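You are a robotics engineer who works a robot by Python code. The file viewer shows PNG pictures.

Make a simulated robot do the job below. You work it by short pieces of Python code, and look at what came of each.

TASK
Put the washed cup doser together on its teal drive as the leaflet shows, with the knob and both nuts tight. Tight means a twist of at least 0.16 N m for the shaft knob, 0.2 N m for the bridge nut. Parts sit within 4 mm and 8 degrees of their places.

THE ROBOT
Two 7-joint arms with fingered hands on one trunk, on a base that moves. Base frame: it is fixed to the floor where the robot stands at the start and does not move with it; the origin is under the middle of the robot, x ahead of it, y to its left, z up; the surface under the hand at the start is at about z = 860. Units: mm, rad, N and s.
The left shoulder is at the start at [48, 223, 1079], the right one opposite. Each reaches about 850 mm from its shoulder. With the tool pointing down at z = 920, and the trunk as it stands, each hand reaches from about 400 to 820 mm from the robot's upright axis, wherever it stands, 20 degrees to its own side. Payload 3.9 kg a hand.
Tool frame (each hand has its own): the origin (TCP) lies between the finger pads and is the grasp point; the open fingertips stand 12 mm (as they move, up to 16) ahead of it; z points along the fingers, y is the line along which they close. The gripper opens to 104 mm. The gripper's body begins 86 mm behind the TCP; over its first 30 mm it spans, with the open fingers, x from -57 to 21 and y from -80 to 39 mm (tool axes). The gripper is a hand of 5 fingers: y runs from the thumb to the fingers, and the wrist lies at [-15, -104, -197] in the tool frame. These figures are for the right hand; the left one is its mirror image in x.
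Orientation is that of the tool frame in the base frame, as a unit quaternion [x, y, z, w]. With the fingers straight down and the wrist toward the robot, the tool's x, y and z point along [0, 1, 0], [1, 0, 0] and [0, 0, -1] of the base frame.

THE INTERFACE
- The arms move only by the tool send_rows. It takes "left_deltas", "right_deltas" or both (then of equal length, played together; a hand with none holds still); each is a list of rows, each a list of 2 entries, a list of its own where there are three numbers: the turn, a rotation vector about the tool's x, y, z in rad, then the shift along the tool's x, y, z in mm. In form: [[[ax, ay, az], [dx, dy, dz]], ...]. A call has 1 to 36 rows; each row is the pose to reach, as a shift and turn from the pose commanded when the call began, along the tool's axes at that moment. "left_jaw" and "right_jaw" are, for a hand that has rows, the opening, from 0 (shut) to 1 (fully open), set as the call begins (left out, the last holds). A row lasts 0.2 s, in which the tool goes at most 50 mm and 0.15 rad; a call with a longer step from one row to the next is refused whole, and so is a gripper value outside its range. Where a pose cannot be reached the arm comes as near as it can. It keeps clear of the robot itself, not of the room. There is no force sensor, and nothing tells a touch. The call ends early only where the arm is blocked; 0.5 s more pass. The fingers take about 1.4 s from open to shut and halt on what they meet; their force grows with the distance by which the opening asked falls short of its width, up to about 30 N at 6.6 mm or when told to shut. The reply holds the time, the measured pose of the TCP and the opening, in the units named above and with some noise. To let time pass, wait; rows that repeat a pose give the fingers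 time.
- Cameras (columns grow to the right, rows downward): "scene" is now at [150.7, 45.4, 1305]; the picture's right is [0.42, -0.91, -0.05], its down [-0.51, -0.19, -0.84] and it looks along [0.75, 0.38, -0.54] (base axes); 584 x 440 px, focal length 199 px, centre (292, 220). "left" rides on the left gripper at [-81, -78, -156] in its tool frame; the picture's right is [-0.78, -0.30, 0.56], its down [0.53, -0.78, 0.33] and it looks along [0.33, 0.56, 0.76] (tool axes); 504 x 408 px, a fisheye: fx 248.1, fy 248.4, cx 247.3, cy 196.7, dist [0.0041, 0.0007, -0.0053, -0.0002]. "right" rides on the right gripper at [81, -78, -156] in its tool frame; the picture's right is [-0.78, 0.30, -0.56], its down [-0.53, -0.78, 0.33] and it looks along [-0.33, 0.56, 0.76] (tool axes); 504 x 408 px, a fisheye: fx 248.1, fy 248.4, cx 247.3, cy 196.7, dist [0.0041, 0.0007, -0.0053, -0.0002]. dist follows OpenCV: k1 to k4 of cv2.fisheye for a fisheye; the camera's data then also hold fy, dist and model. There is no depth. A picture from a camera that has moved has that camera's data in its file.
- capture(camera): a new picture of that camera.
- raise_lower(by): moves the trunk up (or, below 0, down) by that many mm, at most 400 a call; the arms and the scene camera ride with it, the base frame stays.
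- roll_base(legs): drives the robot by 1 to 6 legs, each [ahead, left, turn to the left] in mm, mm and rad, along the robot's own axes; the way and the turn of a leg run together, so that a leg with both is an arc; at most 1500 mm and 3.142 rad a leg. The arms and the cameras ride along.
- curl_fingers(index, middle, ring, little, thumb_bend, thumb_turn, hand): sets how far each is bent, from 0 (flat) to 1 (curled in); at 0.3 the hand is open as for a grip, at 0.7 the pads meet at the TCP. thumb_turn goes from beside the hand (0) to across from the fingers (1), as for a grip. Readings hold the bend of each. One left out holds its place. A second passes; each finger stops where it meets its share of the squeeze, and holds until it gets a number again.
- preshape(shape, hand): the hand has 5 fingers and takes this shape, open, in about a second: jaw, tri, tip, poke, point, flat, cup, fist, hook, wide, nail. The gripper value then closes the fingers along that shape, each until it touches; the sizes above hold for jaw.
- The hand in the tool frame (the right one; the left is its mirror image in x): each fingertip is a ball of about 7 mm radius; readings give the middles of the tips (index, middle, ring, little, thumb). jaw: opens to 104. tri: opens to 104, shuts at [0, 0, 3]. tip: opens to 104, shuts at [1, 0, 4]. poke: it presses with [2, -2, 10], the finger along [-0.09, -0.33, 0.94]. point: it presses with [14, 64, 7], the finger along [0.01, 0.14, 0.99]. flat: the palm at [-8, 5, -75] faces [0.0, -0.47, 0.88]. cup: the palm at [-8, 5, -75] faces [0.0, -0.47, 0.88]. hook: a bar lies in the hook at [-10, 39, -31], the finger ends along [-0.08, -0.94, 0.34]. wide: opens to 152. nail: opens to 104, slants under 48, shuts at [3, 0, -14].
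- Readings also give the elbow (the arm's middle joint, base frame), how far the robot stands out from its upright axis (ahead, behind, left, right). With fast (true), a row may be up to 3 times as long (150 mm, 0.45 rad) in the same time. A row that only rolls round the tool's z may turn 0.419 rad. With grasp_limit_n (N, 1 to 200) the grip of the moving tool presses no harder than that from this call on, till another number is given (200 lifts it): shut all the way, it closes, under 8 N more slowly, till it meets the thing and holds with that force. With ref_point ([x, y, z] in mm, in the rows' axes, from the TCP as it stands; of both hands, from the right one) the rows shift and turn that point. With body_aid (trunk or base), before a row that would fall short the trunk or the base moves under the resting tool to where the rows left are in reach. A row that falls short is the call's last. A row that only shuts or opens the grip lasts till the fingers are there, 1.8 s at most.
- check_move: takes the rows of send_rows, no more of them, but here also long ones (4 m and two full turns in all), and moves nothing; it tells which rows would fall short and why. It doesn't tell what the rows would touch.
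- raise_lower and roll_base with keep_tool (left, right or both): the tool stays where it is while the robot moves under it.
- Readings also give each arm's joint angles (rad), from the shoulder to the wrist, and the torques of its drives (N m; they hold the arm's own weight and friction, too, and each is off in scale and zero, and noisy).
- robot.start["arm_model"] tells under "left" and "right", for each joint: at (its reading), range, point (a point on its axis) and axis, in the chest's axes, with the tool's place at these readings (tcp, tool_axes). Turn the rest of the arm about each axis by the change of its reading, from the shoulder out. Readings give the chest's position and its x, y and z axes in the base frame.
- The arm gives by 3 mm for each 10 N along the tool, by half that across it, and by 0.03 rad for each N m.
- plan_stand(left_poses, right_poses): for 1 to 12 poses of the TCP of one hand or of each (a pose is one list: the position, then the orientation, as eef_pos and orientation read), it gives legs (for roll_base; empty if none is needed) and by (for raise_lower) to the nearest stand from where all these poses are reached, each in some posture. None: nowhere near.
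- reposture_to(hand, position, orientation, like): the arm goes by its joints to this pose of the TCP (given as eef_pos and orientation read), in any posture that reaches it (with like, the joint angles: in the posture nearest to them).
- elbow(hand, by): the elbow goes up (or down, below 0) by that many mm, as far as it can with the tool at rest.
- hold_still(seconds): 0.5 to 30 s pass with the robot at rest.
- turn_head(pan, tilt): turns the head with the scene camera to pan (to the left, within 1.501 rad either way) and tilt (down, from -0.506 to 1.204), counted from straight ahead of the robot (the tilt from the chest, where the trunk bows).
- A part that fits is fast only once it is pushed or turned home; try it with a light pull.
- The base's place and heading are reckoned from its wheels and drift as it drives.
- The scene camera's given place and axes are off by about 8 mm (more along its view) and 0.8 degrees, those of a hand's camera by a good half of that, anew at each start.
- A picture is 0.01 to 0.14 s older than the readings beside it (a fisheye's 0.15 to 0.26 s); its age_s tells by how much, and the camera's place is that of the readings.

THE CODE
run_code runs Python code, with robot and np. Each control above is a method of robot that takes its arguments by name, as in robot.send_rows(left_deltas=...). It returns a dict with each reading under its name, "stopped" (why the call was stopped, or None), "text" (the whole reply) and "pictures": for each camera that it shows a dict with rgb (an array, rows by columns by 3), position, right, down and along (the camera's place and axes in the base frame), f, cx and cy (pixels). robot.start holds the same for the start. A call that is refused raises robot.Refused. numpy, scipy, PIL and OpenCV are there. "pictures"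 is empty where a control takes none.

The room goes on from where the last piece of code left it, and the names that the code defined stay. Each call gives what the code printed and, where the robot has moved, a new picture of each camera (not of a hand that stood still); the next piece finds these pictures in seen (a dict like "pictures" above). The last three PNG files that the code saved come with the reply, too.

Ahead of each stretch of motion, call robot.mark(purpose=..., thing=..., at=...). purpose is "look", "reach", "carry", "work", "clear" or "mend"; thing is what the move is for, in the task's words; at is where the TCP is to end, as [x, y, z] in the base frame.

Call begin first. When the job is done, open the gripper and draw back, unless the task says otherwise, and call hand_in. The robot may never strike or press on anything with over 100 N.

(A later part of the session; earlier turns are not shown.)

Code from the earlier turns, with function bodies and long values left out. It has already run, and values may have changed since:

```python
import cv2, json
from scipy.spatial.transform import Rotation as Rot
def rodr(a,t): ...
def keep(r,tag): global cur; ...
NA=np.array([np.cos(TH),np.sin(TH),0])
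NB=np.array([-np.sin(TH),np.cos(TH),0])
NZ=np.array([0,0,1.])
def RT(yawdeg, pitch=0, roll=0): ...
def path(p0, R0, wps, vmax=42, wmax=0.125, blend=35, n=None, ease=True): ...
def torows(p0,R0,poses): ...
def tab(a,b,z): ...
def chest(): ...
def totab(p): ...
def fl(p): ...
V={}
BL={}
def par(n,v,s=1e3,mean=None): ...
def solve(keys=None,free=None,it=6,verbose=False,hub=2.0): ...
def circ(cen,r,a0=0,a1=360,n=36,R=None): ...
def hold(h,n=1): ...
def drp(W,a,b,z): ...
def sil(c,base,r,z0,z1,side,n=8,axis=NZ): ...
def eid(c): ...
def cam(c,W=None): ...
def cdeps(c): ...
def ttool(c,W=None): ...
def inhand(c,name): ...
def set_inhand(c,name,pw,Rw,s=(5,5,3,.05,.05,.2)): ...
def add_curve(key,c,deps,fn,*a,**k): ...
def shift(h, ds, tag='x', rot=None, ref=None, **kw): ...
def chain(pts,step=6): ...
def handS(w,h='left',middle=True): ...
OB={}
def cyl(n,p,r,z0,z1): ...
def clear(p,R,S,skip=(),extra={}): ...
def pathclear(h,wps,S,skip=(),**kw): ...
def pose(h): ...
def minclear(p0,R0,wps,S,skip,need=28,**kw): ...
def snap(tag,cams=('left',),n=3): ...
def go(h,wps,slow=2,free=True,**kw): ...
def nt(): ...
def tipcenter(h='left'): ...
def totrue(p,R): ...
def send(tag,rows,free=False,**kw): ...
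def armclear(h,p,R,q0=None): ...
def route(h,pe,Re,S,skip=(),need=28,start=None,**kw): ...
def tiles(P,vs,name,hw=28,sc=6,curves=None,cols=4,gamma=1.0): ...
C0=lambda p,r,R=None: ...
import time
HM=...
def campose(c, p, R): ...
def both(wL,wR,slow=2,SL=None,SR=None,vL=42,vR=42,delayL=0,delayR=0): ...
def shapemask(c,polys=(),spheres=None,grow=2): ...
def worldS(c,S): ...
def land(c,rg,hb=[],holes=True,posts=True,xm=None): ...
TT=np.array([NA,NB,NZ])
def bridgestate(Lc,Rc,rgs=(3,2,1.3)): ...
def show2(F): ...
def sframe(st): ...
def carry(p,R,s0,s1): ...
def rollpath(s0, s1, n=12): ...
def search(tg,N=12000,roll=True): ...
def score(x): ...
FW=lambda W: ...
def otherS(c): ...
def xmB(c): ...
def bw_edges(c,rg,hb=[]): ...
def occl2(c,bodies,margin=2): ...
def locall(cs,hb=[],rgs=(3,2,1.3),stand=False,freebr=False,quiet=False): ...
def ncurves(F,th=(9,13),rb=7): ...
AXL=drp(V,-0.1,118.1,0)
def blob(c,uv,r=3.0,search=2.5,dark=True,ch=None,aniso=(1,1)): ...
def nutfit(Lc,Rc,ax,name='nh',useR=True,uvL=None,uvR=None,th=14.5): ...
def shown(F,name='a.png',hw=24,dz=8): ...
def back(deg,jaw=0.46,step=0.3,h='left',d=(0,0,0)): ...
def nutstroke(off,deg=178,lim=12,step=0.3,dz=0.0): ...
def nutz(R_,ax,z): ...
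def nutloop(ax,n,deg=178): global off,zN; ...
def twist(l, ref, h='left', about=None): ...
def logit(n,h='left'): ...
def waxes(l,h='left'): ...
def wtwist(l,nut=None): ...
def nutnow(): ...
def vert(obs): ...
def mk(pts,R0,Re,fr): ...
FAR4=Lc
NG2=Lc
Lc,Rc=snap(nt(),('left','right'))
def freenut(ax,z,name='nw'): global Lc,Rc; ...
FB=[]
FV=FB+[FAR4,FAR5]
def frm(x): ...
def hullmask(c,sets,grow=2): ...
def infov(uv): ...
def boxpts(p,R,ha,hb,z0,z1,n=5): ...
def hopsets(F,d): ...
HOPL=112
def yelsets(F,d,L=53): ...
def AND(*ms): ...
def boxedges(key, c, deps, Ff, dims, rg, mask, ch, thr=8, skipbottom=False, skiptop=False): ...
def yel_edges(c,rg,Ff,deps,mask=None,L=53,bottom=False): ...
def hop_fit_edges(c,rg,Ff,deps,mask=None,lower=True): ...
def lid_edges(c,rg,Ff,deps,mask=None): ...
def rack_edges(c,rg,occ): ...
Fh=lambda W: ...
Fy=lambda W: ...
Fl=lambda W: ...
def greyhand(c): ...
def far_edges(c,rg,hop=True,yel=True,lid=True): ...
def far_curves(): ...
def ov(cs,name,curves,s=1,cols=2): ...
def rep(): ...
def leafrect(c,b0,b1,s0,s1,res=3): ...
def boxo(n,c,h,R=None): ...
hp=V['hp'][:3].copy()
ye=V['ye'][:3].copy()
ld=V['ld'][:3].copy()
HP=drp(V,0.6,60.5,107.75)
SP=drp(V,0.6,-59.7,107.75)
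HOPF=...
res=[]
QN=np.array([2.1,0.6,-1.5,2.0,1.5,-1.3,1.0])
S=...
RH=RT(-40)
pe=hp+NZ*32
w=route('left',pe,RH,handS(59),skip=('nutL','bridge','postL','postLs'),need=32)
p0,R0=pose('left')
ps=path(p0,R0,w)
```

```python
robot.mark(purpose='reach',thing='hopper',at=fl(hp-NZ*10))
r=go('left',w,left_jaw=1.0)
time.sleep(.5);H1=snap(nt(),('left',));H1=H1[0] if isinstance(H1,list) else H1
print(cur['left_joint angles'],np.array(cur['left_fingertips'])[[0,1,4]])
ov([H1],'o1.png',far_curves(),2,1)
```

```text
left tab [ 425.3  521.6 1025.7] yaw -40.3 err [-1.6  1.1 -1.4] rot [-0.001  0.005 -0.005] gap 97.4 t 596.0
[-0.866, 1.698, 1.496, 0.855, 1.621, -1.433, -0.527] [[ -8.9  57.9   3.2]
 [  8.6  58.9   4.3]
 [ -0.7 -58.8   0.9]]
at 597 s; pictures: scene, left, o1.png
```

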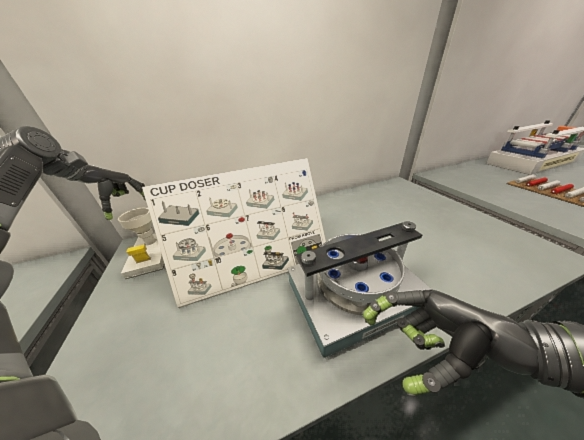

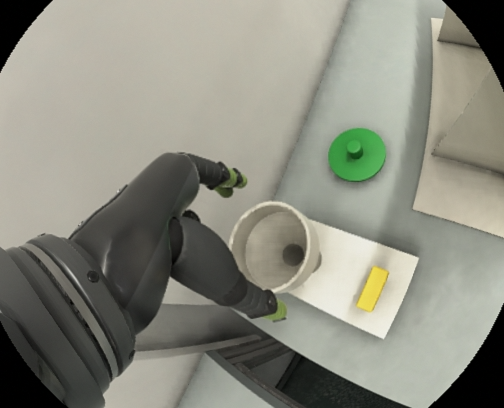

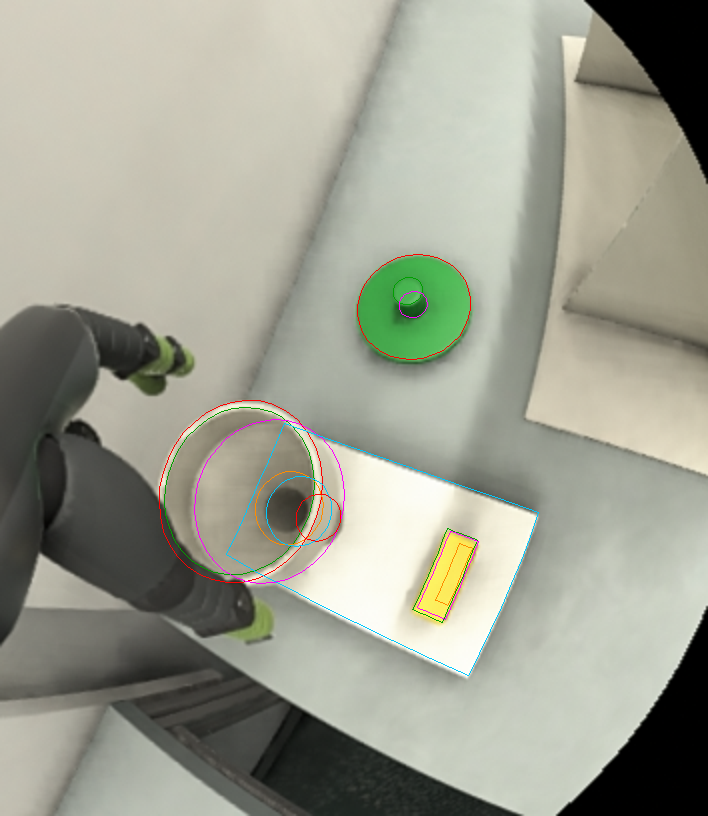

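```python
par('hpd',np.r_[V['hpd'],40.5],[5,5,10,5,10,10,5,4]);V['hpd'][2]=28
def silc(c,p,R,r0,z0,r1,z1,s,n=8,t0=.15,t1=.85):
    A,Ao=sil(c,p,r0,z0,z0,s,1,axis=R[:,2]);B,Bo=sil(c,p,r1,z1,z1,s,1,axis=R[:,2]);t=np.linspace(t0,t1,n)[:,None]
    return A+(B-A)*t,Ao+(Bo-Ao)*t
def hopsets(F,d):
    p,R=F;z=R[:,2];cc=lambda r,h:C0(p-z*h,r,R)
    return [np.r_[cc(d[0],0),cc(d[7],d[2])],np.r_[cc(d[7],d[2]),cc(d[3]-2,d[4])],np.r_[cc(d[3],d[4]),cc(d[3],d[5])],np.r_[cc(d[6],d[5]),cc(d[6],HOPL)]]
def hop_fit_edges(c,rg,Ff,deps,mask=None,lower=True,bb=True):
    ks=[];t=c['tag']+c['cam'];D=deps+['hpd'];S=hopsets(Ff(V),V['hpd']);m0=AND(infov,mask)
    def ad(k,fn,pol,m,thr=5,ne=8):
        add_curve((k,t),c,D,fn,pol,rg,thr=thr,mask=m,neff=ne,sig=.4)
        if (k,t) in BL:ks.append((k,t))
    p,R=Ff(V);v=R.T@(cam(c)['position']-p);a0=np.degrees(np.arctan2(v[1],v[0]))
    if v[2]>15:
        ad('hro',lambda W:circ(Ff(W)[0],W['hpd'][0],n=48,R=Ff(W)[1]),-1,m0)
        ad('hri',lambda W:(lambda a:(a[0],2*a[0]-a[1]))(circ(Ff(W)[0],W['hpd'][1],n=48,R=Ff(W)[1])),-1,m0)
    for s in(-1,1):
        ad('hb%d'%s,lambda W,s=s:silc(cam(c),*Ff(W),W['hpd'][0],0,W['hpd'][7],-W['hpd'][2],s),0,AND(m0,hullmask(c,[C0(p,V['hpd'][0],R)],1)),ne=3)
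        if lower:
            ad('hc%d'%s,lambda W,s=s:sil(cam(c),Ff(W)[0],W['hpd'][3],-W['hpd'][4]-2,-W['hpd'][5]+2,s,axis=Ff(W)[1][:,2]),0,AND(m0,hullmask(c,S[:2],2)),ne=3)
            ad('hs%d'%s,lambda W,s=s:sil(cam(c),Ff(W)[0],W['hpd'][6],-W['hpd'][5]-2,-HOPL+8,s,n=12,axis=Ff(W)[1][:,2]),0,AND(m0,hullmask(c,S[:3],2)),ne=3)
    if bb:ad('hbb',lambda W:circ(Ff(W)[0]-Ff(W)[1][:,2]*W['hpd'][2],W['hpd'][7],a0-50,a0+50,16,R=Ff(W)[1]),0,m0,ne=4)
    return ks
FV2=FV+[H1];FREE=['s12','rk','rkd','hp','hpd','ye','yed','ld','ldd']+[eid(c) for c in FV2]
for rg in(3,2.5,2,1.5,1.3):
    ks=sum([far_edges(c,rg) for c in FV2],[]);sd=solve(keys=ks,free=FREE,it=2,verbose=True)
rep();print(V[eid(H1)].round(3))
pt,Rt=ttool(H1);print('hopper-tool',(TT@(V['hp'][:3]-pt)).round(2),'true-cmd',(TT@(pt-pose('left')[0])).round(2))
def far_curves():
    p,R=Fh(V);d=V['hpd'];z=R[:,2];o=[C0(p,d[0],R),C0(p,d[1],R),C0(p-z*d[2],d[7],R),C0(p-z*d[4],d[3],R),C0(p-z*d[5],d[3],R),C0(p-z*HOPL,d[6],R)]
    y=V['yed'];o+=[rect(Fy(V),y[0],y[1],0),rect(Fy(V),y[0],y[1],-y[2]),rect(Fy(V),y[3],y[4],-53),rect(frm(V['rk']),*V['rkd'],0)]
    p,R=Fl(V);l=V['ldd'];o+=[C0(p,l[0]),C0(p+NZ*l[3],l[2]),C0(p,l[2])];return o
print('rect' in globals())
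def rect(F,ha,hb,z):return F[0]+np.concatenate([np.linspace(a,b,8) for a,b in zip([[-ha,-hb,z],[ha,-hb,z],[ha,hb,z],[-ha,hb,z]],[[ha,-hb,z],[ha,hb,z],[-ha,hb,z],[-ha,-hb,z]])])@F[1].T
tiles(V['hp'][:3]-NZ*35,[FB[1],FB[2],FAR4,H1],'o1.png',hw=100,sc=3,curves=far_curves()[:6],cols=2)
```

```text
rms 0.513136064663811 1638
rms 0.5004442547195682 1649
rms 0.49073478109865887 1640
rms 0.4734208653799656 1636
rms 0.45845948464934916 1632
rk [386.9 521.2 883.4] [-0.   0.  -0.3] [0.7 0.6 1.2]
hp [426.9 520.9 995. ] [0.1 0.3 0. ] [0.8 0.6 0.6]
ye [331.6 521.7 933.4] [ 0.1  0.6 -0.1] [0.6 0.6 1. ]
ld [421.2 355.4 867.8] [ 0.  0. -0.] [1.  1.  1.4]
rkd [90.4 50.2] [0.6 0.3]
hpd [42.5 38.9 24.9 20.8 63.  78.  15.4 42.4] [ 0.3  0.2  0.2  0.2 10.  10.   0.2  0.3]
yed [ 8.3 21.5 15.7  4.4 17.7] [0.1 0.1 0.5 0.5 0.3]
ldd [43.4  2.9 10.8 19.5] [0.3 0.3 0.1 0.3]
[-0.002  0.     0.    -0.486  0.034 -0.874]
hopper-tool [  1.46   0.33 -30.11] true-cmd [-1.02 -0.21 -1.57]
False
at 597 s; pictures: o1.png
```

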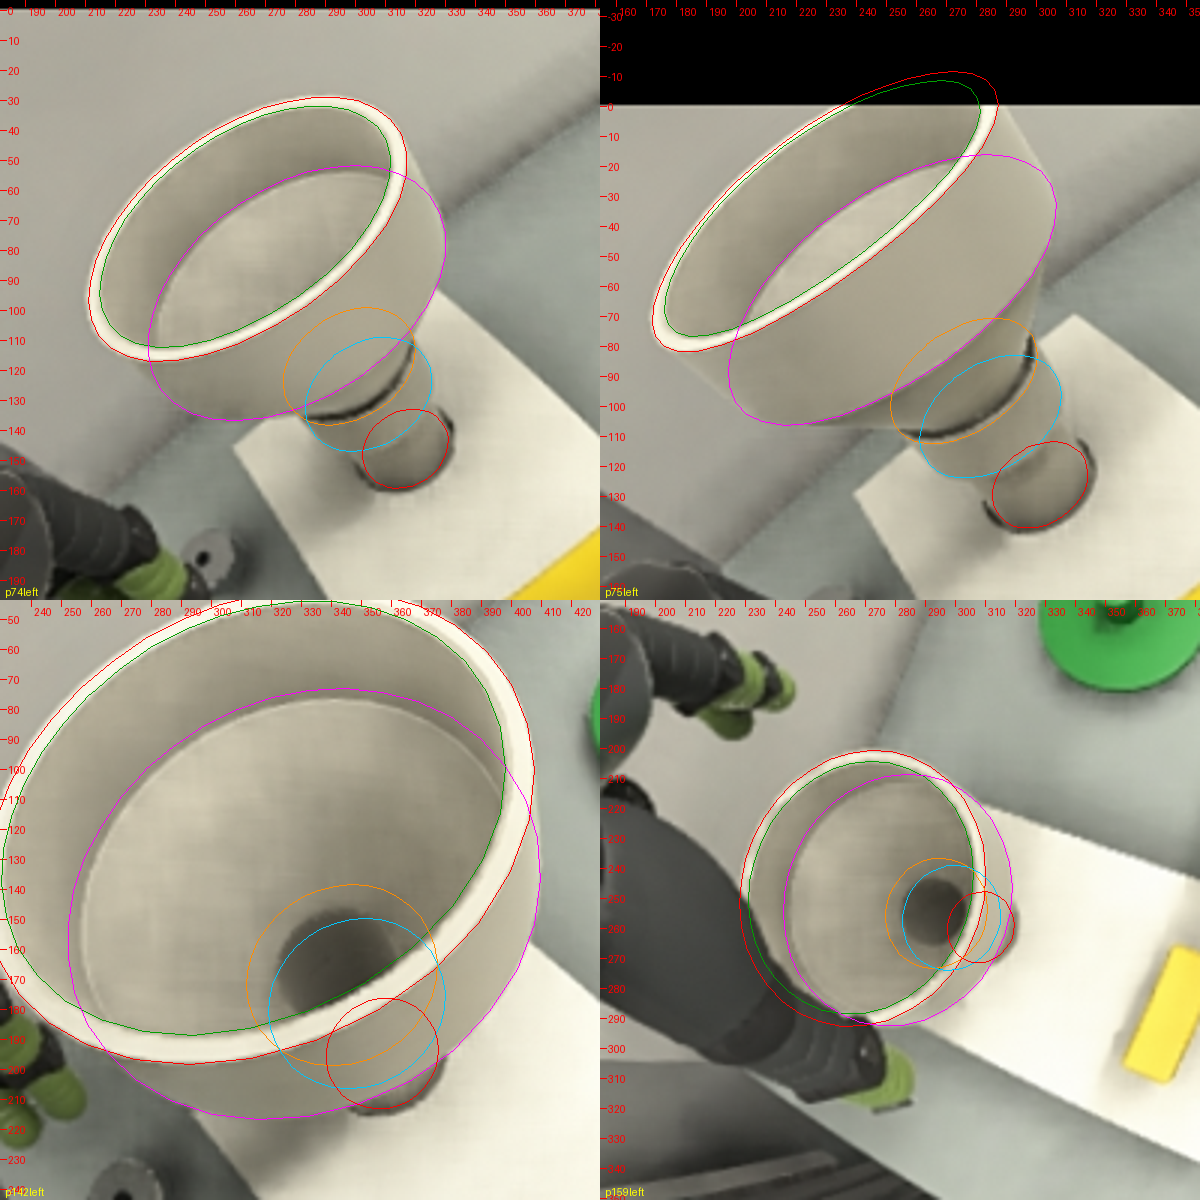

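```python
p,R=pose('left');d=V['hp'][:3]-NZ*9.5-pt-0.5*(pose('left')[0]-pt)*[1,1,1]
r=go('left',[(p+d,R)],vmax=22)
time.sleep(.5);H2=snap(nt(),('left',));H2=H2[0] if isinstance(H2,list) else H2
for rg in(3,2,1.3):
    ks=far_edges(H2,rg);sd=solve(keys=ks,free=[eid(H2)],it=3,verbose=True)
pt,Rt=ttool(H2);print(V[eid(H2)].round(3),'hopper in tool',(Rt.T@(V['hp'][:3]-pt)).round(2),'true-cmd',(TT@(pt-pose('left')[0])).round(2))
ov([H2],'o1.png',far_curves(),2,1)
```

```text
left tab [425.9 519.1 986. ] yaw -40.3 err [-1.5 -1.9 -0.3] rot [-0.001  0.004 -0.005] gap 97.4 t 600.3
rms 0.5860789189133072 234
rms 0.5140137532497338 229
rms 0.491160755853242 225
[-0.003  0.001  0.002  0.268 -0.68   0.374] hopper in tool [ 1.3   0.06 -9.79] true-cmd [-1.06 -0.6  -0.99]
at 601 s; pictures: scene, left, o1.png
```

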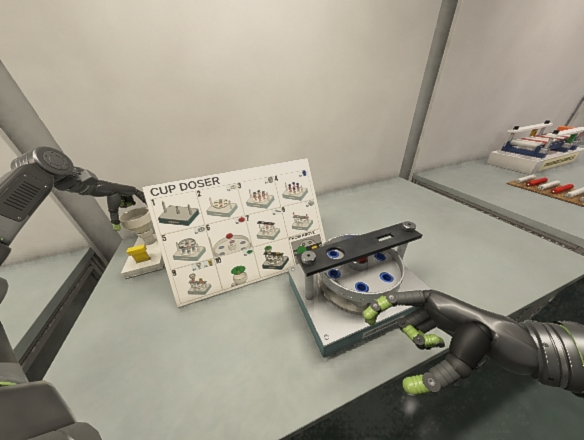

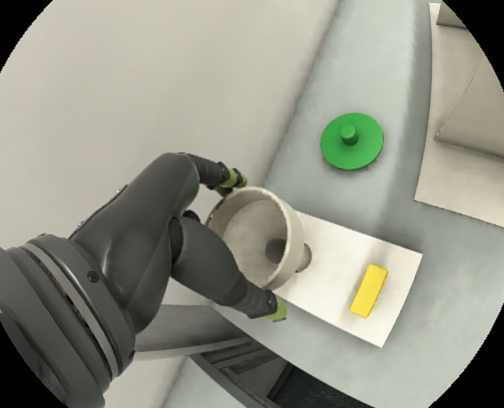

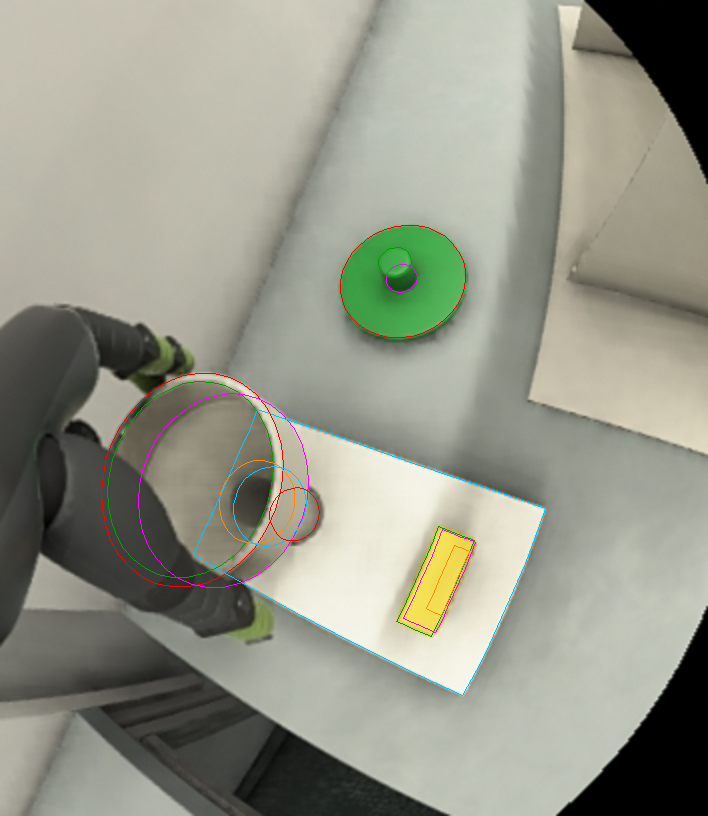

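```python
r=send('x',{'left_deltas':[[[0,0,0],[1.5,0,0]]]*4},left_jaw=0.0,grasp_limit_n=15)
print(np.array(cur['left_fingertips'])[[0,1,4]],tipcenter())
time.sleep(.4);H3=snap(nt(),('left',));H3=H3[0] if isinstance(H3,list) else H3
par('hp2',V['hp'],[3,3,2,.03,.03,1e-5]);Fh2=lambda W:frm(W['hp2'])
for rg in(3,2,1.3):
    with np.errstate(all='ignore'):ks=far_edges(H3,rg,hop=True);ks=[k for k in ks if not k[0].startswith('h')]+hop_fit_edges(H3,rg,Fh2,['hp2'],greyhand(H3))
    sd=solve(keys=ks,free=[eid(H3),'hp2'],it=3,verbose=True)
pt,Rt=ttool(H3);print(V[eid(H3)].round(3),'hopper in tool',(Rt.T@(V['hp2'][:3]-pt)).round(2),np.degrees(V['hp2'][3:]).round(1),'moved',(TT@(V['hp2'][:3]-V['hp'][:3])).round(1))
```

```text
left tab [427.4 521.8 986.8] yaw -40.3 err [-0.6  0.2  0.6] rot [-0.001  0.003 -0.003] gap 77.5 t 604.5
[[ -8.7  48.1   4.5]
 [  9.3  47.8   3.7]
 [  0.1 -46.2   3. ]] (array([-0.477,  1.307]), np.float64(47.5102316795793))
rms 0.5476659894292487 237
rms 0.4951857035775423 233
rms 0.47420359023300035 232
[-0.    -0.001 -0.     0.412  0.271 -0.556] hopper in tool [-0.45  1.77 -7.51] [0.2 1.5 0. ] moved [ 1.6 -1.2 -2.1]
at 605 s; pictures: scene, left
```

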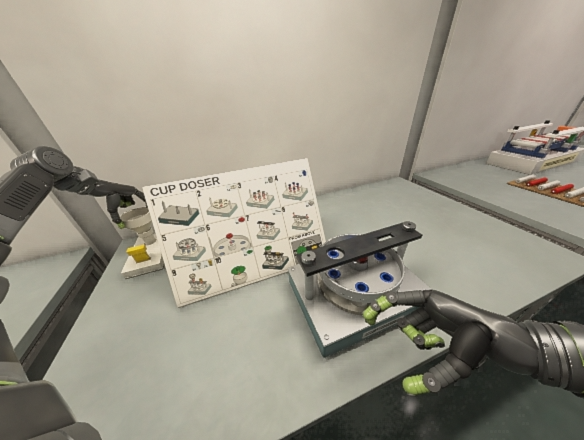

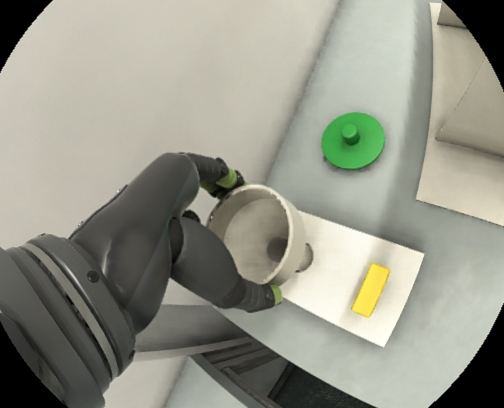

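```python
robot.mark(purpose='carry',thing='hopper',at=fl(HP+NZ*70))
r=shift('left',[NZ*z for z in(4,11,21,34,52,74,92,100)],free=True)
time.sleep(.5);H4=snap(nt(),('left',));H4=H4[0] if isinstance(H4,list) else H4
pt,Rt=ttool(H4);pt3,Rt3=ttool(H3)
set_inhand(H3,'hh',*Fh2(V),s=(3,3,3,.04,.04,1e-5));V['hh'][2]=-9
HOPL=134
for rg in(4,3,2,1.3):
    with np.errstate(all='ignore'):
        hs=hopsets(inhand(H4,'hh')(V),V['hpd']);hm=greyhand(H4)
        ks=rack_edges(H4,rg,AND(hm,hullmask(H4,hs+yelsets(Fy(V),V['yed']),3)))+yel_edges(H4,rg,Fy,['ye'],hm)+lid_edges(H4,rg,Fl,['ld'],None)+hop_fit_edges(H4,rg,inhand(H4,'hh'),['hh'],hm)
    sd=solve(keys=ks,free=[eid(H4),'hh'],it=3,verbose=True)
print(V[eid(H4)].round(3),V['hh'][:3].round(2),np.degrees(V['hh'][3:5]).round(2),sd['hh'].round(3))
print(np.array(cur['left_fingertips'])[[0,1,4]],tipcenter(),cur['left_joint angles'])
def hopcurves(F):
    p,R=F;d=V['hpd'];z=R[:,2];return [C0(p,d[0],R),C0(p,d[1],R),C0(p-z*d[2],d[7],R),C0(p-z*d[5],d[3],R),C0(p-z*HOPL,d[6],R)]
tiles(inhand(H4,'hh')(V)[0]-NZ*40,[H4],'o1.png',hw=80,sc=5,curves=hopcurves(inhand(H4,'hh')(V)),cols=2)
```

```text
left tab [ 428.8  521.  1086.8] yaw -40.3 err [ 0.8 -0.6  0.6] rot [-0.001  0.003 -0.003] gap 77.6 t 606.7
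rms 0.6023614710245214 244
rms 0.5441823106564089 247
rms 0.5259104922378747 247
rms 0.4538268667658682 240
[-0.001 -0.001  0.001 -1.62   0.215 -0.66 ] [ 0.15  2.79 -7.28] [ 0.55 -0.92] [0.228 0.402 0.825 0.009 0.008 0.   ]
[[ -8.7  48.1   4.5]
 [  9.3  47.8   3.7]
 [  0.  -44.1   3. ]] (array([-0.46 ,  2.367]), np.float64(46.4693616169679)) [-0.709, 1.852, 1.463, 0.637, 1.571, -1.55, -0.593]
at 607 s; pictures: scene, left, o1.png
```

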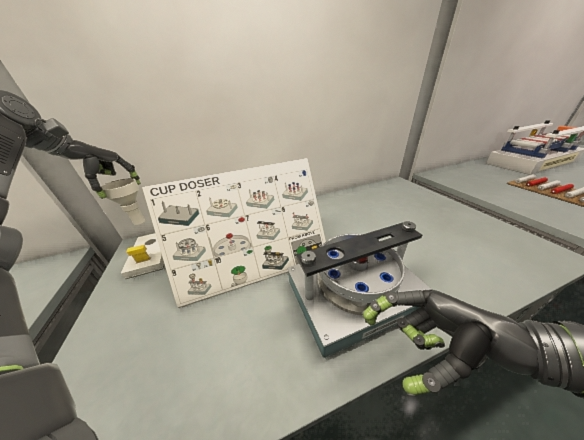

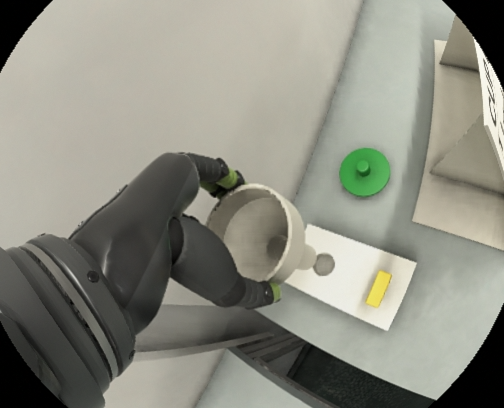

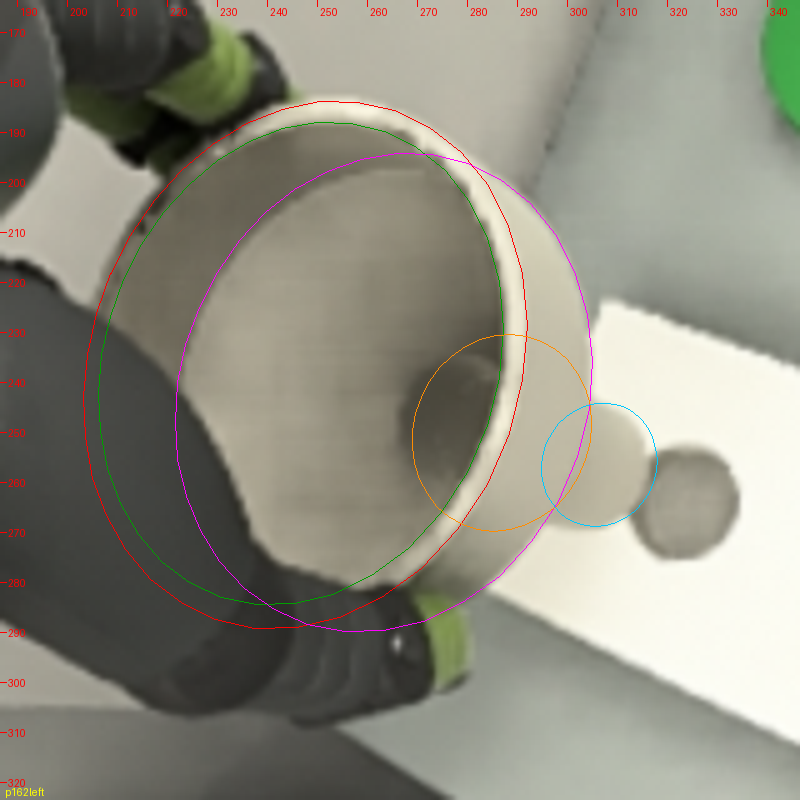

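```python
for n in('hop','hop2','hop3'):OB.pop(n,None)
SH=np.r_[handS(48),np.array(chain([(0,2,12,44),(0,2,45,30),(0,2,65,22),(0,2,112,17)],8))]
HOPL=130
RP=RT(-55);x=V['hh'];tipT=x[:3]+Rot.from_rotvec([x[3],x[4],0]).as_matrix()@[0,0,HOPL]
pe=HP+NZ*13-RP@tipT;print(totab(pe),tipT)
p0,R0=pose('left')
w=mk([tab(330,530,1112),tab(170,510,1140),tab(25,170,1190),pe+NZ*28,pe],R0,RP,[0.1,0.4,0.9,1,1])
pathclear('left',w,SH);print(minclear(p0,R0,w,SH,()))
ps=path(p0,R0,w);print(len(ps),min((armclear('left',*x_)[0] for x_ in ps[::2]),key=lambda t:t[0]));print(robot.check_move(left_deltas=torows(p0,R0,ps))['text'][:600])
```

```text
Traceback (most recent call last):
  File "code243", line 5, in <module>
    pe=HP+NZ*13-RP@tipT;print(totab(pe),tipT)
                              ~~~~~^^^^
  File "code15", line 4, in totab
    def totab(p): d=np.array(p)-SH;return np.array([d@NA,d@NB,d[2]])
                    ~~~~~~~~~~~^~~
ValueError: operands could not be broadcast together with shapes (3,) (133,4)
at 607 s; pictures: none, as the robot has not moved
```

```python
SHOP=SH.copy()
SH=np.array(OB['leaflet'][1])-204.032*NA-222.775*NB;SH[2]=0
print(SH,totab(FW(V)[0]),totab(HP),totab(V['hp'][:3]))
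import types,dis
mine={'hp','ye','ld','HP','SP','RH','RP','H1','H2','H3','H4','FV','FB','FREE','ov','rep','rect','frm','AND','Fh','Fy','Fl','QN','sd','S','w','x','d','ks','res','sh','hs','hm','boxo','infov','boxpts','silc','tipT','pe','ps','c1','c2','o','a','b','c','e','P','P1','t0','t1','nt_','hullmask','hopsets','HOPF','SHOP','yaw','pitch','roll','db','sk','nm','Fh2'}
def gl(code):
    s={i.argval for i in dis.get_instructions(code) if i.opname=='LOAD_GLOBAL'}
    for k in code.co_consts:
        if isinstance(k,types.CodeType):s|=gl(k)
    return s
for n,f in list(globals().items()):
    if isinstance(f,types.FunctionType) and f.__globals__ is globals():
        u=gl(f.__code__)&mine
        if u:print(n,f.__code__.co_filename,u)
```

```text
[525.805 234.921   0.   ] [   0.549    0.049 1021.098] [   0.653   60.665 1021.094] [426.912 520.893 995.026]
b_s code3 {'S'}
rep code232 {'sd'}
land code161 {'AND'}
bridgestate code161 {'AND'}
search code166 {'RP'}
score code167 {'RP'}
xmB code169 {'AND'}
bw_edges code169 {'AND'}
yelsets code231 {'boxpts'}
yel_edges code231 {'hullmask', 'infov', 'AND'}
hop_fit_edges code239 {'hullmask', 'infov', 'hopsets', 'silc', 'AND'}
lid_edges code231 {'hullmask', 'infov', 'AND'}
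rack_edges code231 {'infov', 'AND', 'frm'}
Fh code231 {'frm'}
Fy code231 {'frm'}
Fl code231 {'frm'}
far_edges code231 {'hullmask', 'hopsets', 'Fl', 'Fy', 'Fh', 'AND'}
far_curves code239 {'Fl', 'Fy', 'Fh', 'rect', 'frm'}
Fh2 code241 {'frm'}
at 607 s; pictures: none, as the robot has not moved
```

```python
_=locall([Lc,Rc],hb=[(AXL+NZ*123,13.5,15)])
pe=HP+NZ*13-RP@tipT;print(totab(pe),tipT)
p0,R0=pose('left')
w=mk([tab(330,530,1112),tab(170,510,1140),tab(25,170,1190),pe+NZ*28,pe],R0,RP,[0.1,0.4,0.9,1,1])
pathclear('left',w,SHOP);print(minclear(p0,R0,w,SHOP,()))
ps=path(p0,R0,w);print(len(ps),min((armclear('left',*x_)[0] for x_ in ps[::2]),key=lambda t:t[0]));print(robot.check_move(left_deltas=torows(p0,R0,ps))['text'][:600])
```

```text
p158 left e [-0.002 -0.002 -0.002 -3.816  0.256  1.164] sd [0.18 0.12 0.23] n 204 rms 0.51 true-cmd [-428.2 -403.4  -50.4]
p158 right e [-0.001 -0.     0.001 -2.435 -0.425  0.252] sd [0.19 0.3  0.24] n 230 rms 0.68 true-cmd [-1.1 -0.  -0.1]
[   1.362   63.032 1156.796] [ -1.938   1.532 122.701]
clear 42 46 44 52 55 55 66 62 60 68 85 102 119 98 65 34 21 21 19 6bridge
(np.float64(21.1906329333054), 'nutL', 20)
20 (np.float64(140.0328547848649), 'wall')
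every row is in reach
left fingertips at the last pose, as now bent (base frame): [[545.0, 260.0, 1152.0], [556.0, 275.0, 1152.0], [523.0, 319.0, 1221.0], [530.0, 330.0, 1227.0], [476.0, 324.0, 1153.0]]
at 607 s; pictures: scene
```

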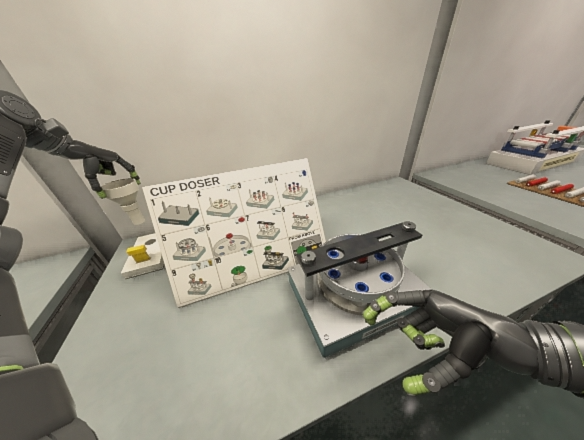

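```python
r=go('left',w)
time.sleep(.6);Lc,Rc,Sc=snap(nt(),('left','right','scene'))
print(cur['left_joint angles'],np.array(cur['left_fingertips'])[[0,1,4]].ravel())
Fi=inhand(Lc,'hh')
tiles(HP+NZ*20,[Lc,Rc,Sc],'o1.png',hw=50,sc=4,curves=hopcurves(Fi(V))+[C0(HP,16.9)],cols=3)
```

```text
left tab [   3.6   61.3 1156.7] yaw -54.8 err [ 2.3 -1.7 -0.1] rot [ 0.    -0.003  0.004] gap 77.4 t 612.3
[-0.749, 2.487, 1.669, 1.861, 1.682, -1.583, 1.07] [ -8.8  47.3   3.2   8.7  48.1   4.    0.  -44.1   3. ]
at 612 s; pictures: scene, left, o1.png
```

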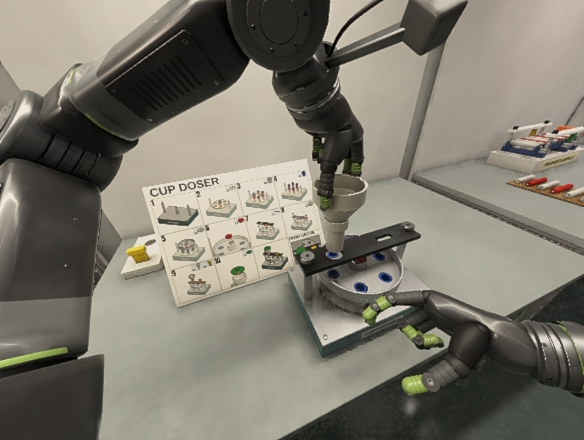

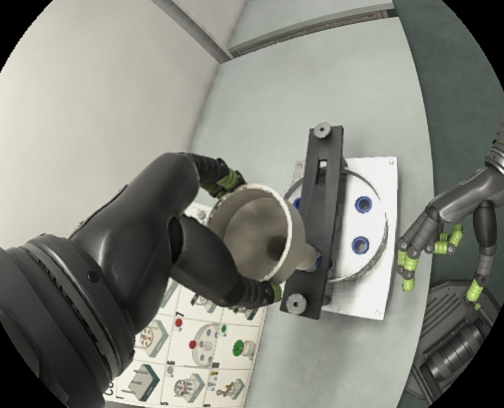

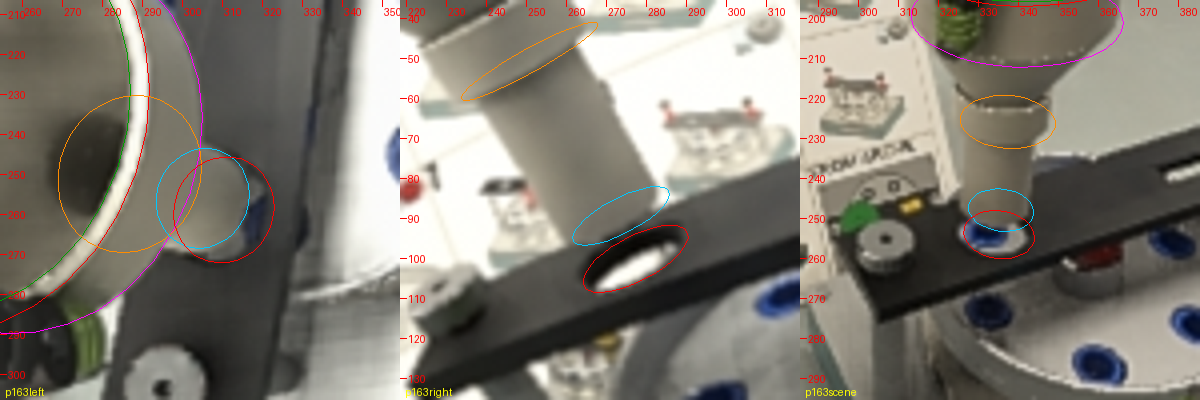

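```python
par('hpL',[130],4)
NUTS=[(drp(V,0,b*118,123.3),13.5,15) for b in(1,-1)]
def hopfit(Lc,Rc,name='hh',rgs=(4,3,2,1.3),freeL=True,inside=False,show=True):
    Fi=inhand(Lc,name);p,R=Fi(V);z=R[:,2]
    hb=NUTS+[(p,44,26),(p-z*25,38,15),(p-z*40,28,20),(p-z*60,23,19),(p-z*78,17.5,54)]
    locall([Lc,Rc],hb=hb)
    deps=[name]+cdeps(Lc)
    for rg in rgs:
        ks=[]
        with np.errstate(all='ignore'):
            ks+=hop_fit_edges(Lc,rg,Fi,[name],AND(greyhand2(Lc),HM['left']),lower=False,bb=False)
            for c in(Lc,Rc):
                t=c['tag']+c['cam'];p,R=Fi(V);S_=hopsets((p,R),V['hpd']);v=R.T@(cam(c)['position']-p);a0=np.degrees(np.arctan2(v[1],v[0]))
                m=AND(infov,hullmask(c,S_[:3] if c is Lc else S_[:2],1));D=[name,'hpd','hpL']
                zb=min(V['hpL'][0]-3,p[2]-HP[2]-2)
                for s in(-1,1):
                    if zb>84:k=('hs%d'%s,t);add_curve(k,c,D,lambda W,s=s,c=c,zb=zb:sil(cam(c),Fi(W)[0],W['hpd'][6],-W['hpd'][5]-4,-zb,s,n=20,axis=Fi(W)[1][:,2]),0,rg,thr=8,mask=m,neff=6,sig=.4);ks+=[k]*(k in BL)
                    if c is Rc:k=('hc%d'%s,t);add_curve(k,c,D,lambda W,s=s,c=c:sil(cam(c),Fi(W)[0],W['hpd'][3],-W['hpd'][4]-2,-W['hpd'][5]+2,s,n=8,axis=Fi(W)[1][:,2]),0,rg,thr=8,mask=m,neff=3,sig=.4);ks+=[k]*(k in BL)
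                if not inside:
                    k=('he',t);add_curve(k,c,D,lambda W,a0=a0:circ(Fi(W)[0]-Fi(W)[1][:,2]*W['hpL'][0],W['hpd'][6],a0-70,a0+70,16,R=Fi(W)[1]),0,rg,thr=8,mask=m,neff=5,sig=.4);ks+=[k]*(k in BL)
        sd=solve(keys=ks,free=[name]+['hpL']*freeL,it=3)
    f=np.concatenate([BL[k][1](V) for k in ks]);p,R=Fi(V);tip=p-R[:,2]*V['hpL'][0]
    print('rms %.2f'%np.sqrt(np.mean(f**2)),len(f),V[name][:3].round(2),np.degrees(V[name][3:5]).round(2),'L',V['hpL'].round(1),'| tip-hole',(TT@(tip-HP)).round(2),'rim-hole',(TT@(p-HP)).round(2),'tilt',np.degrees((TT@R[:,2])[:2]).round(2))
    if show:
        global HOPL;HOPL=V['hpL'][0]
        tiles(HP+NZ*20,[Lc,Rc],'o1.png',hw=45,sc=7,curves=hopcurves(Fi(V))+[C0(HP,16.9)],cols=2)
    return p,R,tip
def greyhand2(c):
    im=np.asarray(c['rgb'],np.float32);gr=(im[...,1]-im[...,2]>25)&(im[...,1]>=im[...,0])
    m=cv2.dilate(gr.astype(np.uint8),np.ones((7,7),np.uint8))==0
    return lambda uv:m[np.clip(uv[:,1].round().astype(int),0,m.shape[0]-1),np.clip(uv[:,0].round().astype(int),0,m.shape[1]-1)]
par('hh',V['hh'],(2,2,2,.03,.03,1e-5))
p_,R_,tip=hopfit(Lc,Rc)
```

```text
p163 left e [-0.002  0.     0.001 -1.257  0.68   0.128] sd [0.28 0.3  0.4 ] n 151 rms 0.53 true-cmd [-0.5 -1.1 -1.3]
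p163 right e [-0.001  0.001  0.001 -1.563  1.648 -1.852] sd [0.18 0.3  0.23] n 227 rms 0.65 true-cmd [-0.4 -0.2 -0.4]
rms 0.69 122 [-0.28  2.14 -8.75] [ 0.89 -0.79] L [128.8] | tip-hole [-0.38 -0.69 14.32] rim-hole [  1.8   -1.05 143.14] tilt [ 0.97 -0.16]
at 612 s; pictures: o1.png
```

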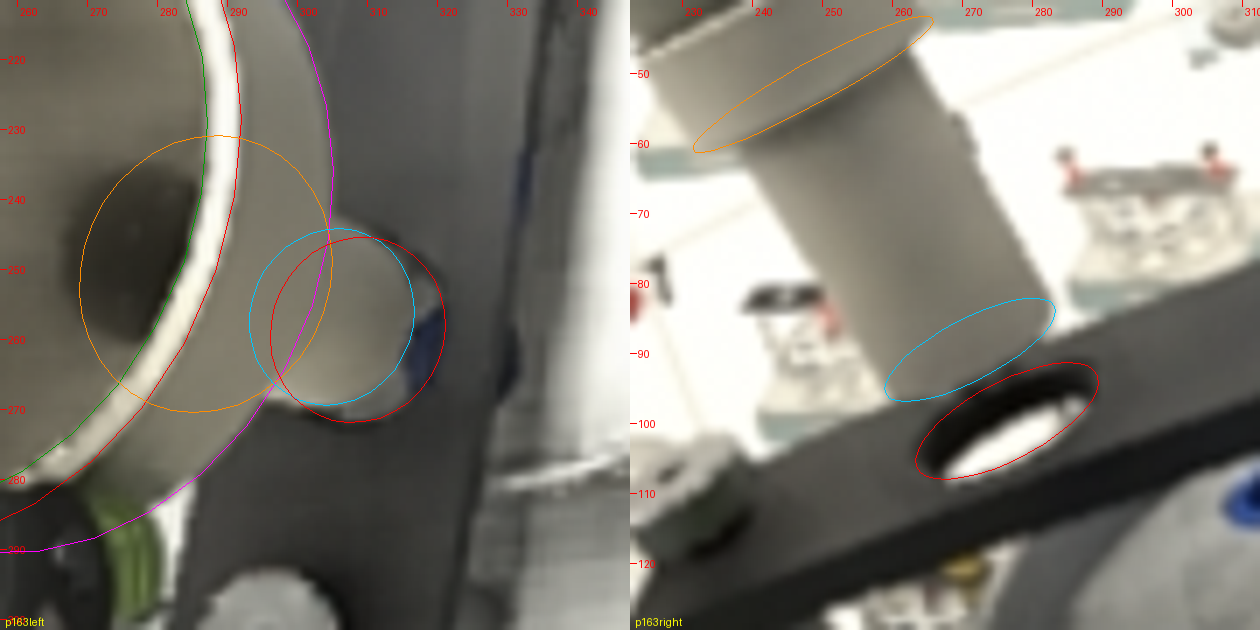

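```python
def corr(Rpart,tip,target,yawerr=0.,g=1.):
    # new commanded pose: make the part upright about its tip, and bring the tip to target
    p,R=pose('left');z=Rpart[:,2];dR=rodr(NZ,-yawerr)@Rot.from_rotvec(np.cross(z,NZ)*g).as_matrix()
    return target+dR@(p-tip),dR@R
pn,Rn=corr(R_,tip,HP+NZ*3)
r=go('left',[(pn,Rn)],vmax=8,slow=1,free=False)
time.sleep(.6);Lc,Rc=snap(nt(),('left','right'))
p_,R_,tip=hopfit(Lc,Rc,freeL=False)
```

```text
left tab [   1.4   62.8 1144.5] yaw -54.8 err [ 1.2 -0.8 -1. ] rot [ 0.001 -0.003  0.003] gap 77.4 t 613.2
p164 left e [-0.001  0.003  0.001 -2.245  1.654  0.745] sd [0.29 0.31 0.4 ] n 146 rms 0.47 true-cmd [-0.   0.3 -0.4]
p164 right e [-0.001  0.002  0.001 -1.735  2.229 -1.639] sd [0.18 0.3  0.24] n 202 rms 0.65 true-cmd [-0.2  0.1 -0.3]
rms 0.69 117 [ 0.05  2.19 -8.43] [ 1.03 -0.59] L [128.8] | tip-hole [0.46 2.35 3.59] rim-hole [  0.72   1.56 132.43] tilt [ 0.11 -0.35]
at 613 s; pictures: scene, left, o1.png
```

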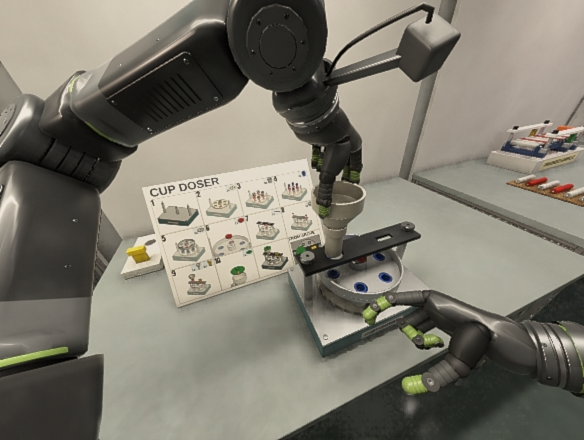

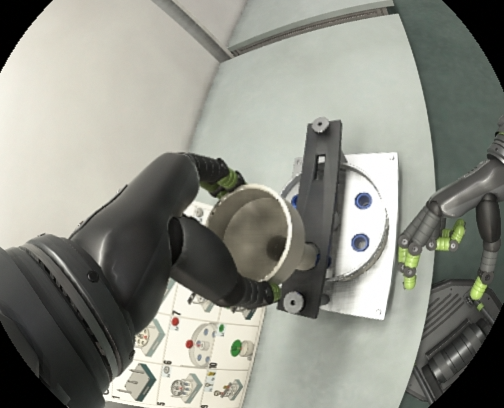

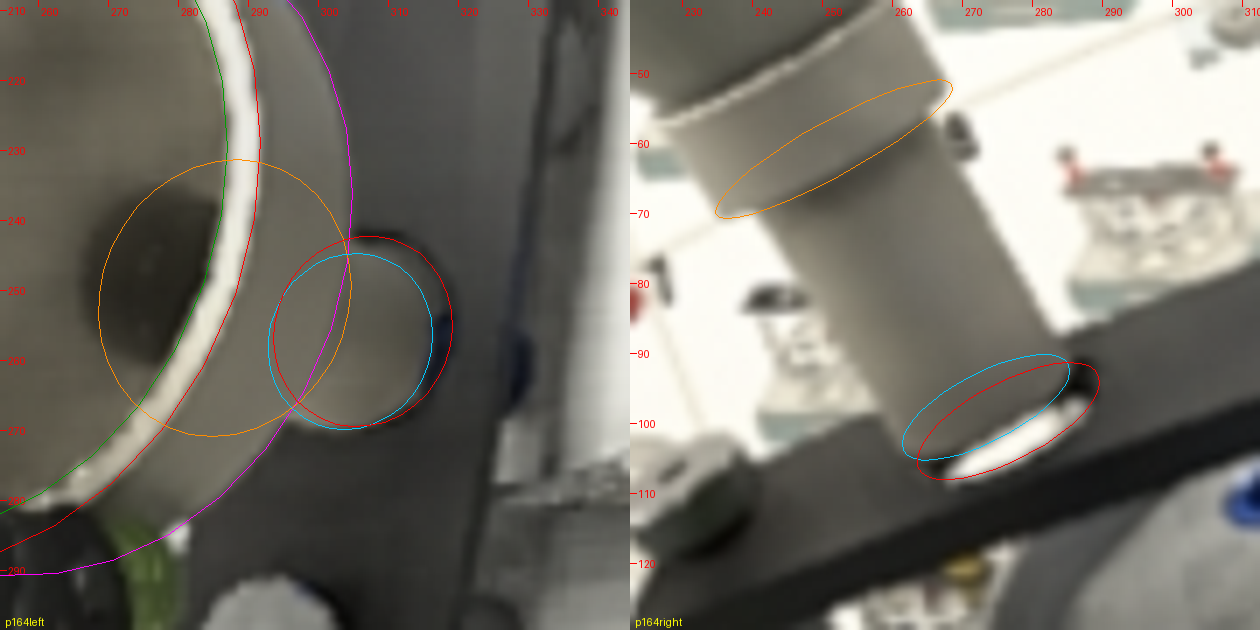

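```python
dl=-0.4*NA-1.9*NB
r=shift('left',[dl-NZ*.5,dl-NZ*1.5,dl-NZ*4,dl-NZ*6.5,dl-NZ*9])
time.sleep(.6);Lc,Rc=snap(nt(),('left','right'))
p_,R_,tip=hopfit(Lc,Rc,freeL=False,inside=True)
```

```text
left tab [   0.6   62.1 1136.1] yaw -54.7 err [ 0.8  0.4 -0.4] rot [ 0.    -0.002  0.004] gap 77.4 t 614.6
p165 left e [ 0.    -0.    -0.    -1.307  0.666  1.22 ] sd [0.28 0.29 0.39] n 154 rms 0.53 true-cmd [-0.6  0.6 -0.4]
p165 right e [-0.001  0.001  0.001 -1.756  2.242 -1.673] sd [0.18 0.3  0.24] n 200 rms 0.58 true-cmd [-0.2  0.1 -0.3]
rms 0.60 91 [-0.05  2.1  -8.44] [ 1.2  -0.95] L [128.8] | tip-hole [-1.1   0.5  -5.39] rim-hole [ -0.34  -0.01 123.45] tilt [ 0.34 -0.23]
at 615 s; pictures: scene, left, o1.png
```

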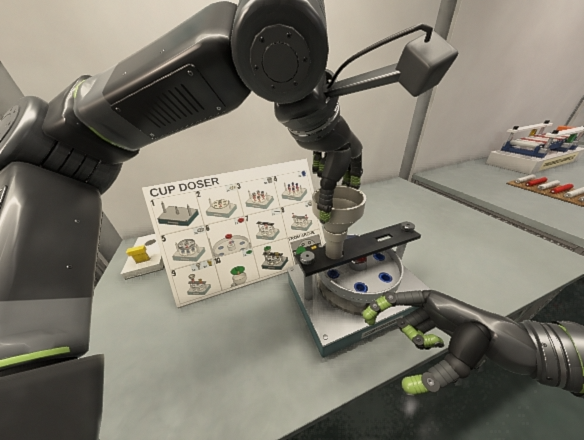

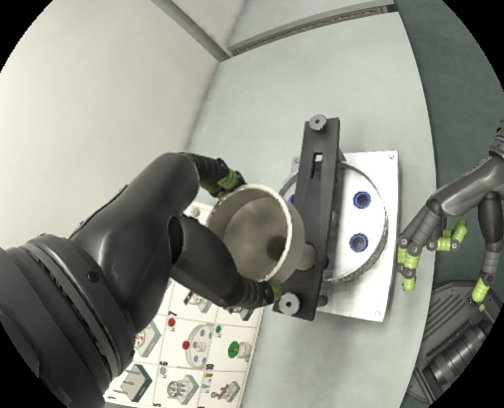

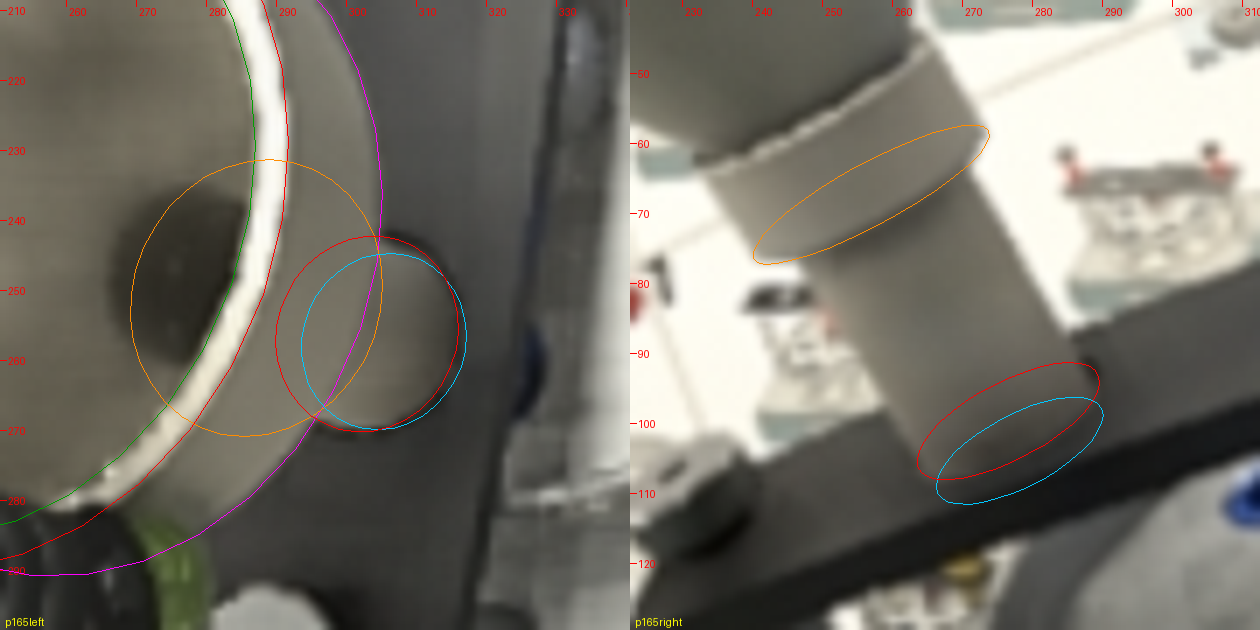

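```python
dl=0.5*NA-0.2*NB
r=shift('left',[dl-NZ*z for z in(5,13,23,32,39,43,45.5,47.5,48)])
time.sleep(.6);Lc,Rc=snap(nt(),('left','right'))
p_,R_,tip=hopfit(Lc,Rc,freeL=False,inside=True);print(np.array(cur['left_fingertips'])[[0,1,4]].ravel())
```

```text
left tab [   1.2   61.4 1090.6] yaw -54.7 err [ 0.9 -0.1  2.2] rot [-0.002 -0.003  0.005] gap 77.3 t 616.6
p166 left e [ 0.001  0.     0.001 -2.174  1.204  0.492] sd [0.23 0.21 0.29] n 160 rms 0.49 true-cmd [-0.9  0.2  2.2]
p166 right e [-0.001  0.002  0.001 -1.575  2.104 -1.513] sd [0.18 0.3  0.25] n 184 rms 0.67 true-cmd [-0.4  0.1 -0.1]
rms 0.52 45 [-0.15  1.94 -8.49] [ 1.57 -1.78] L [128.8] | tip-hole [ -2.97  -0.75 -50.75] rim-hole [-0.33 -0.56 78.06] tilt [1.17 0.08]
[ -8.8  47.3   3.2   7.3  47.2   3.9   0.  -44.1   3. ]
at 617 s; pictures: scene, left, o1.png
```

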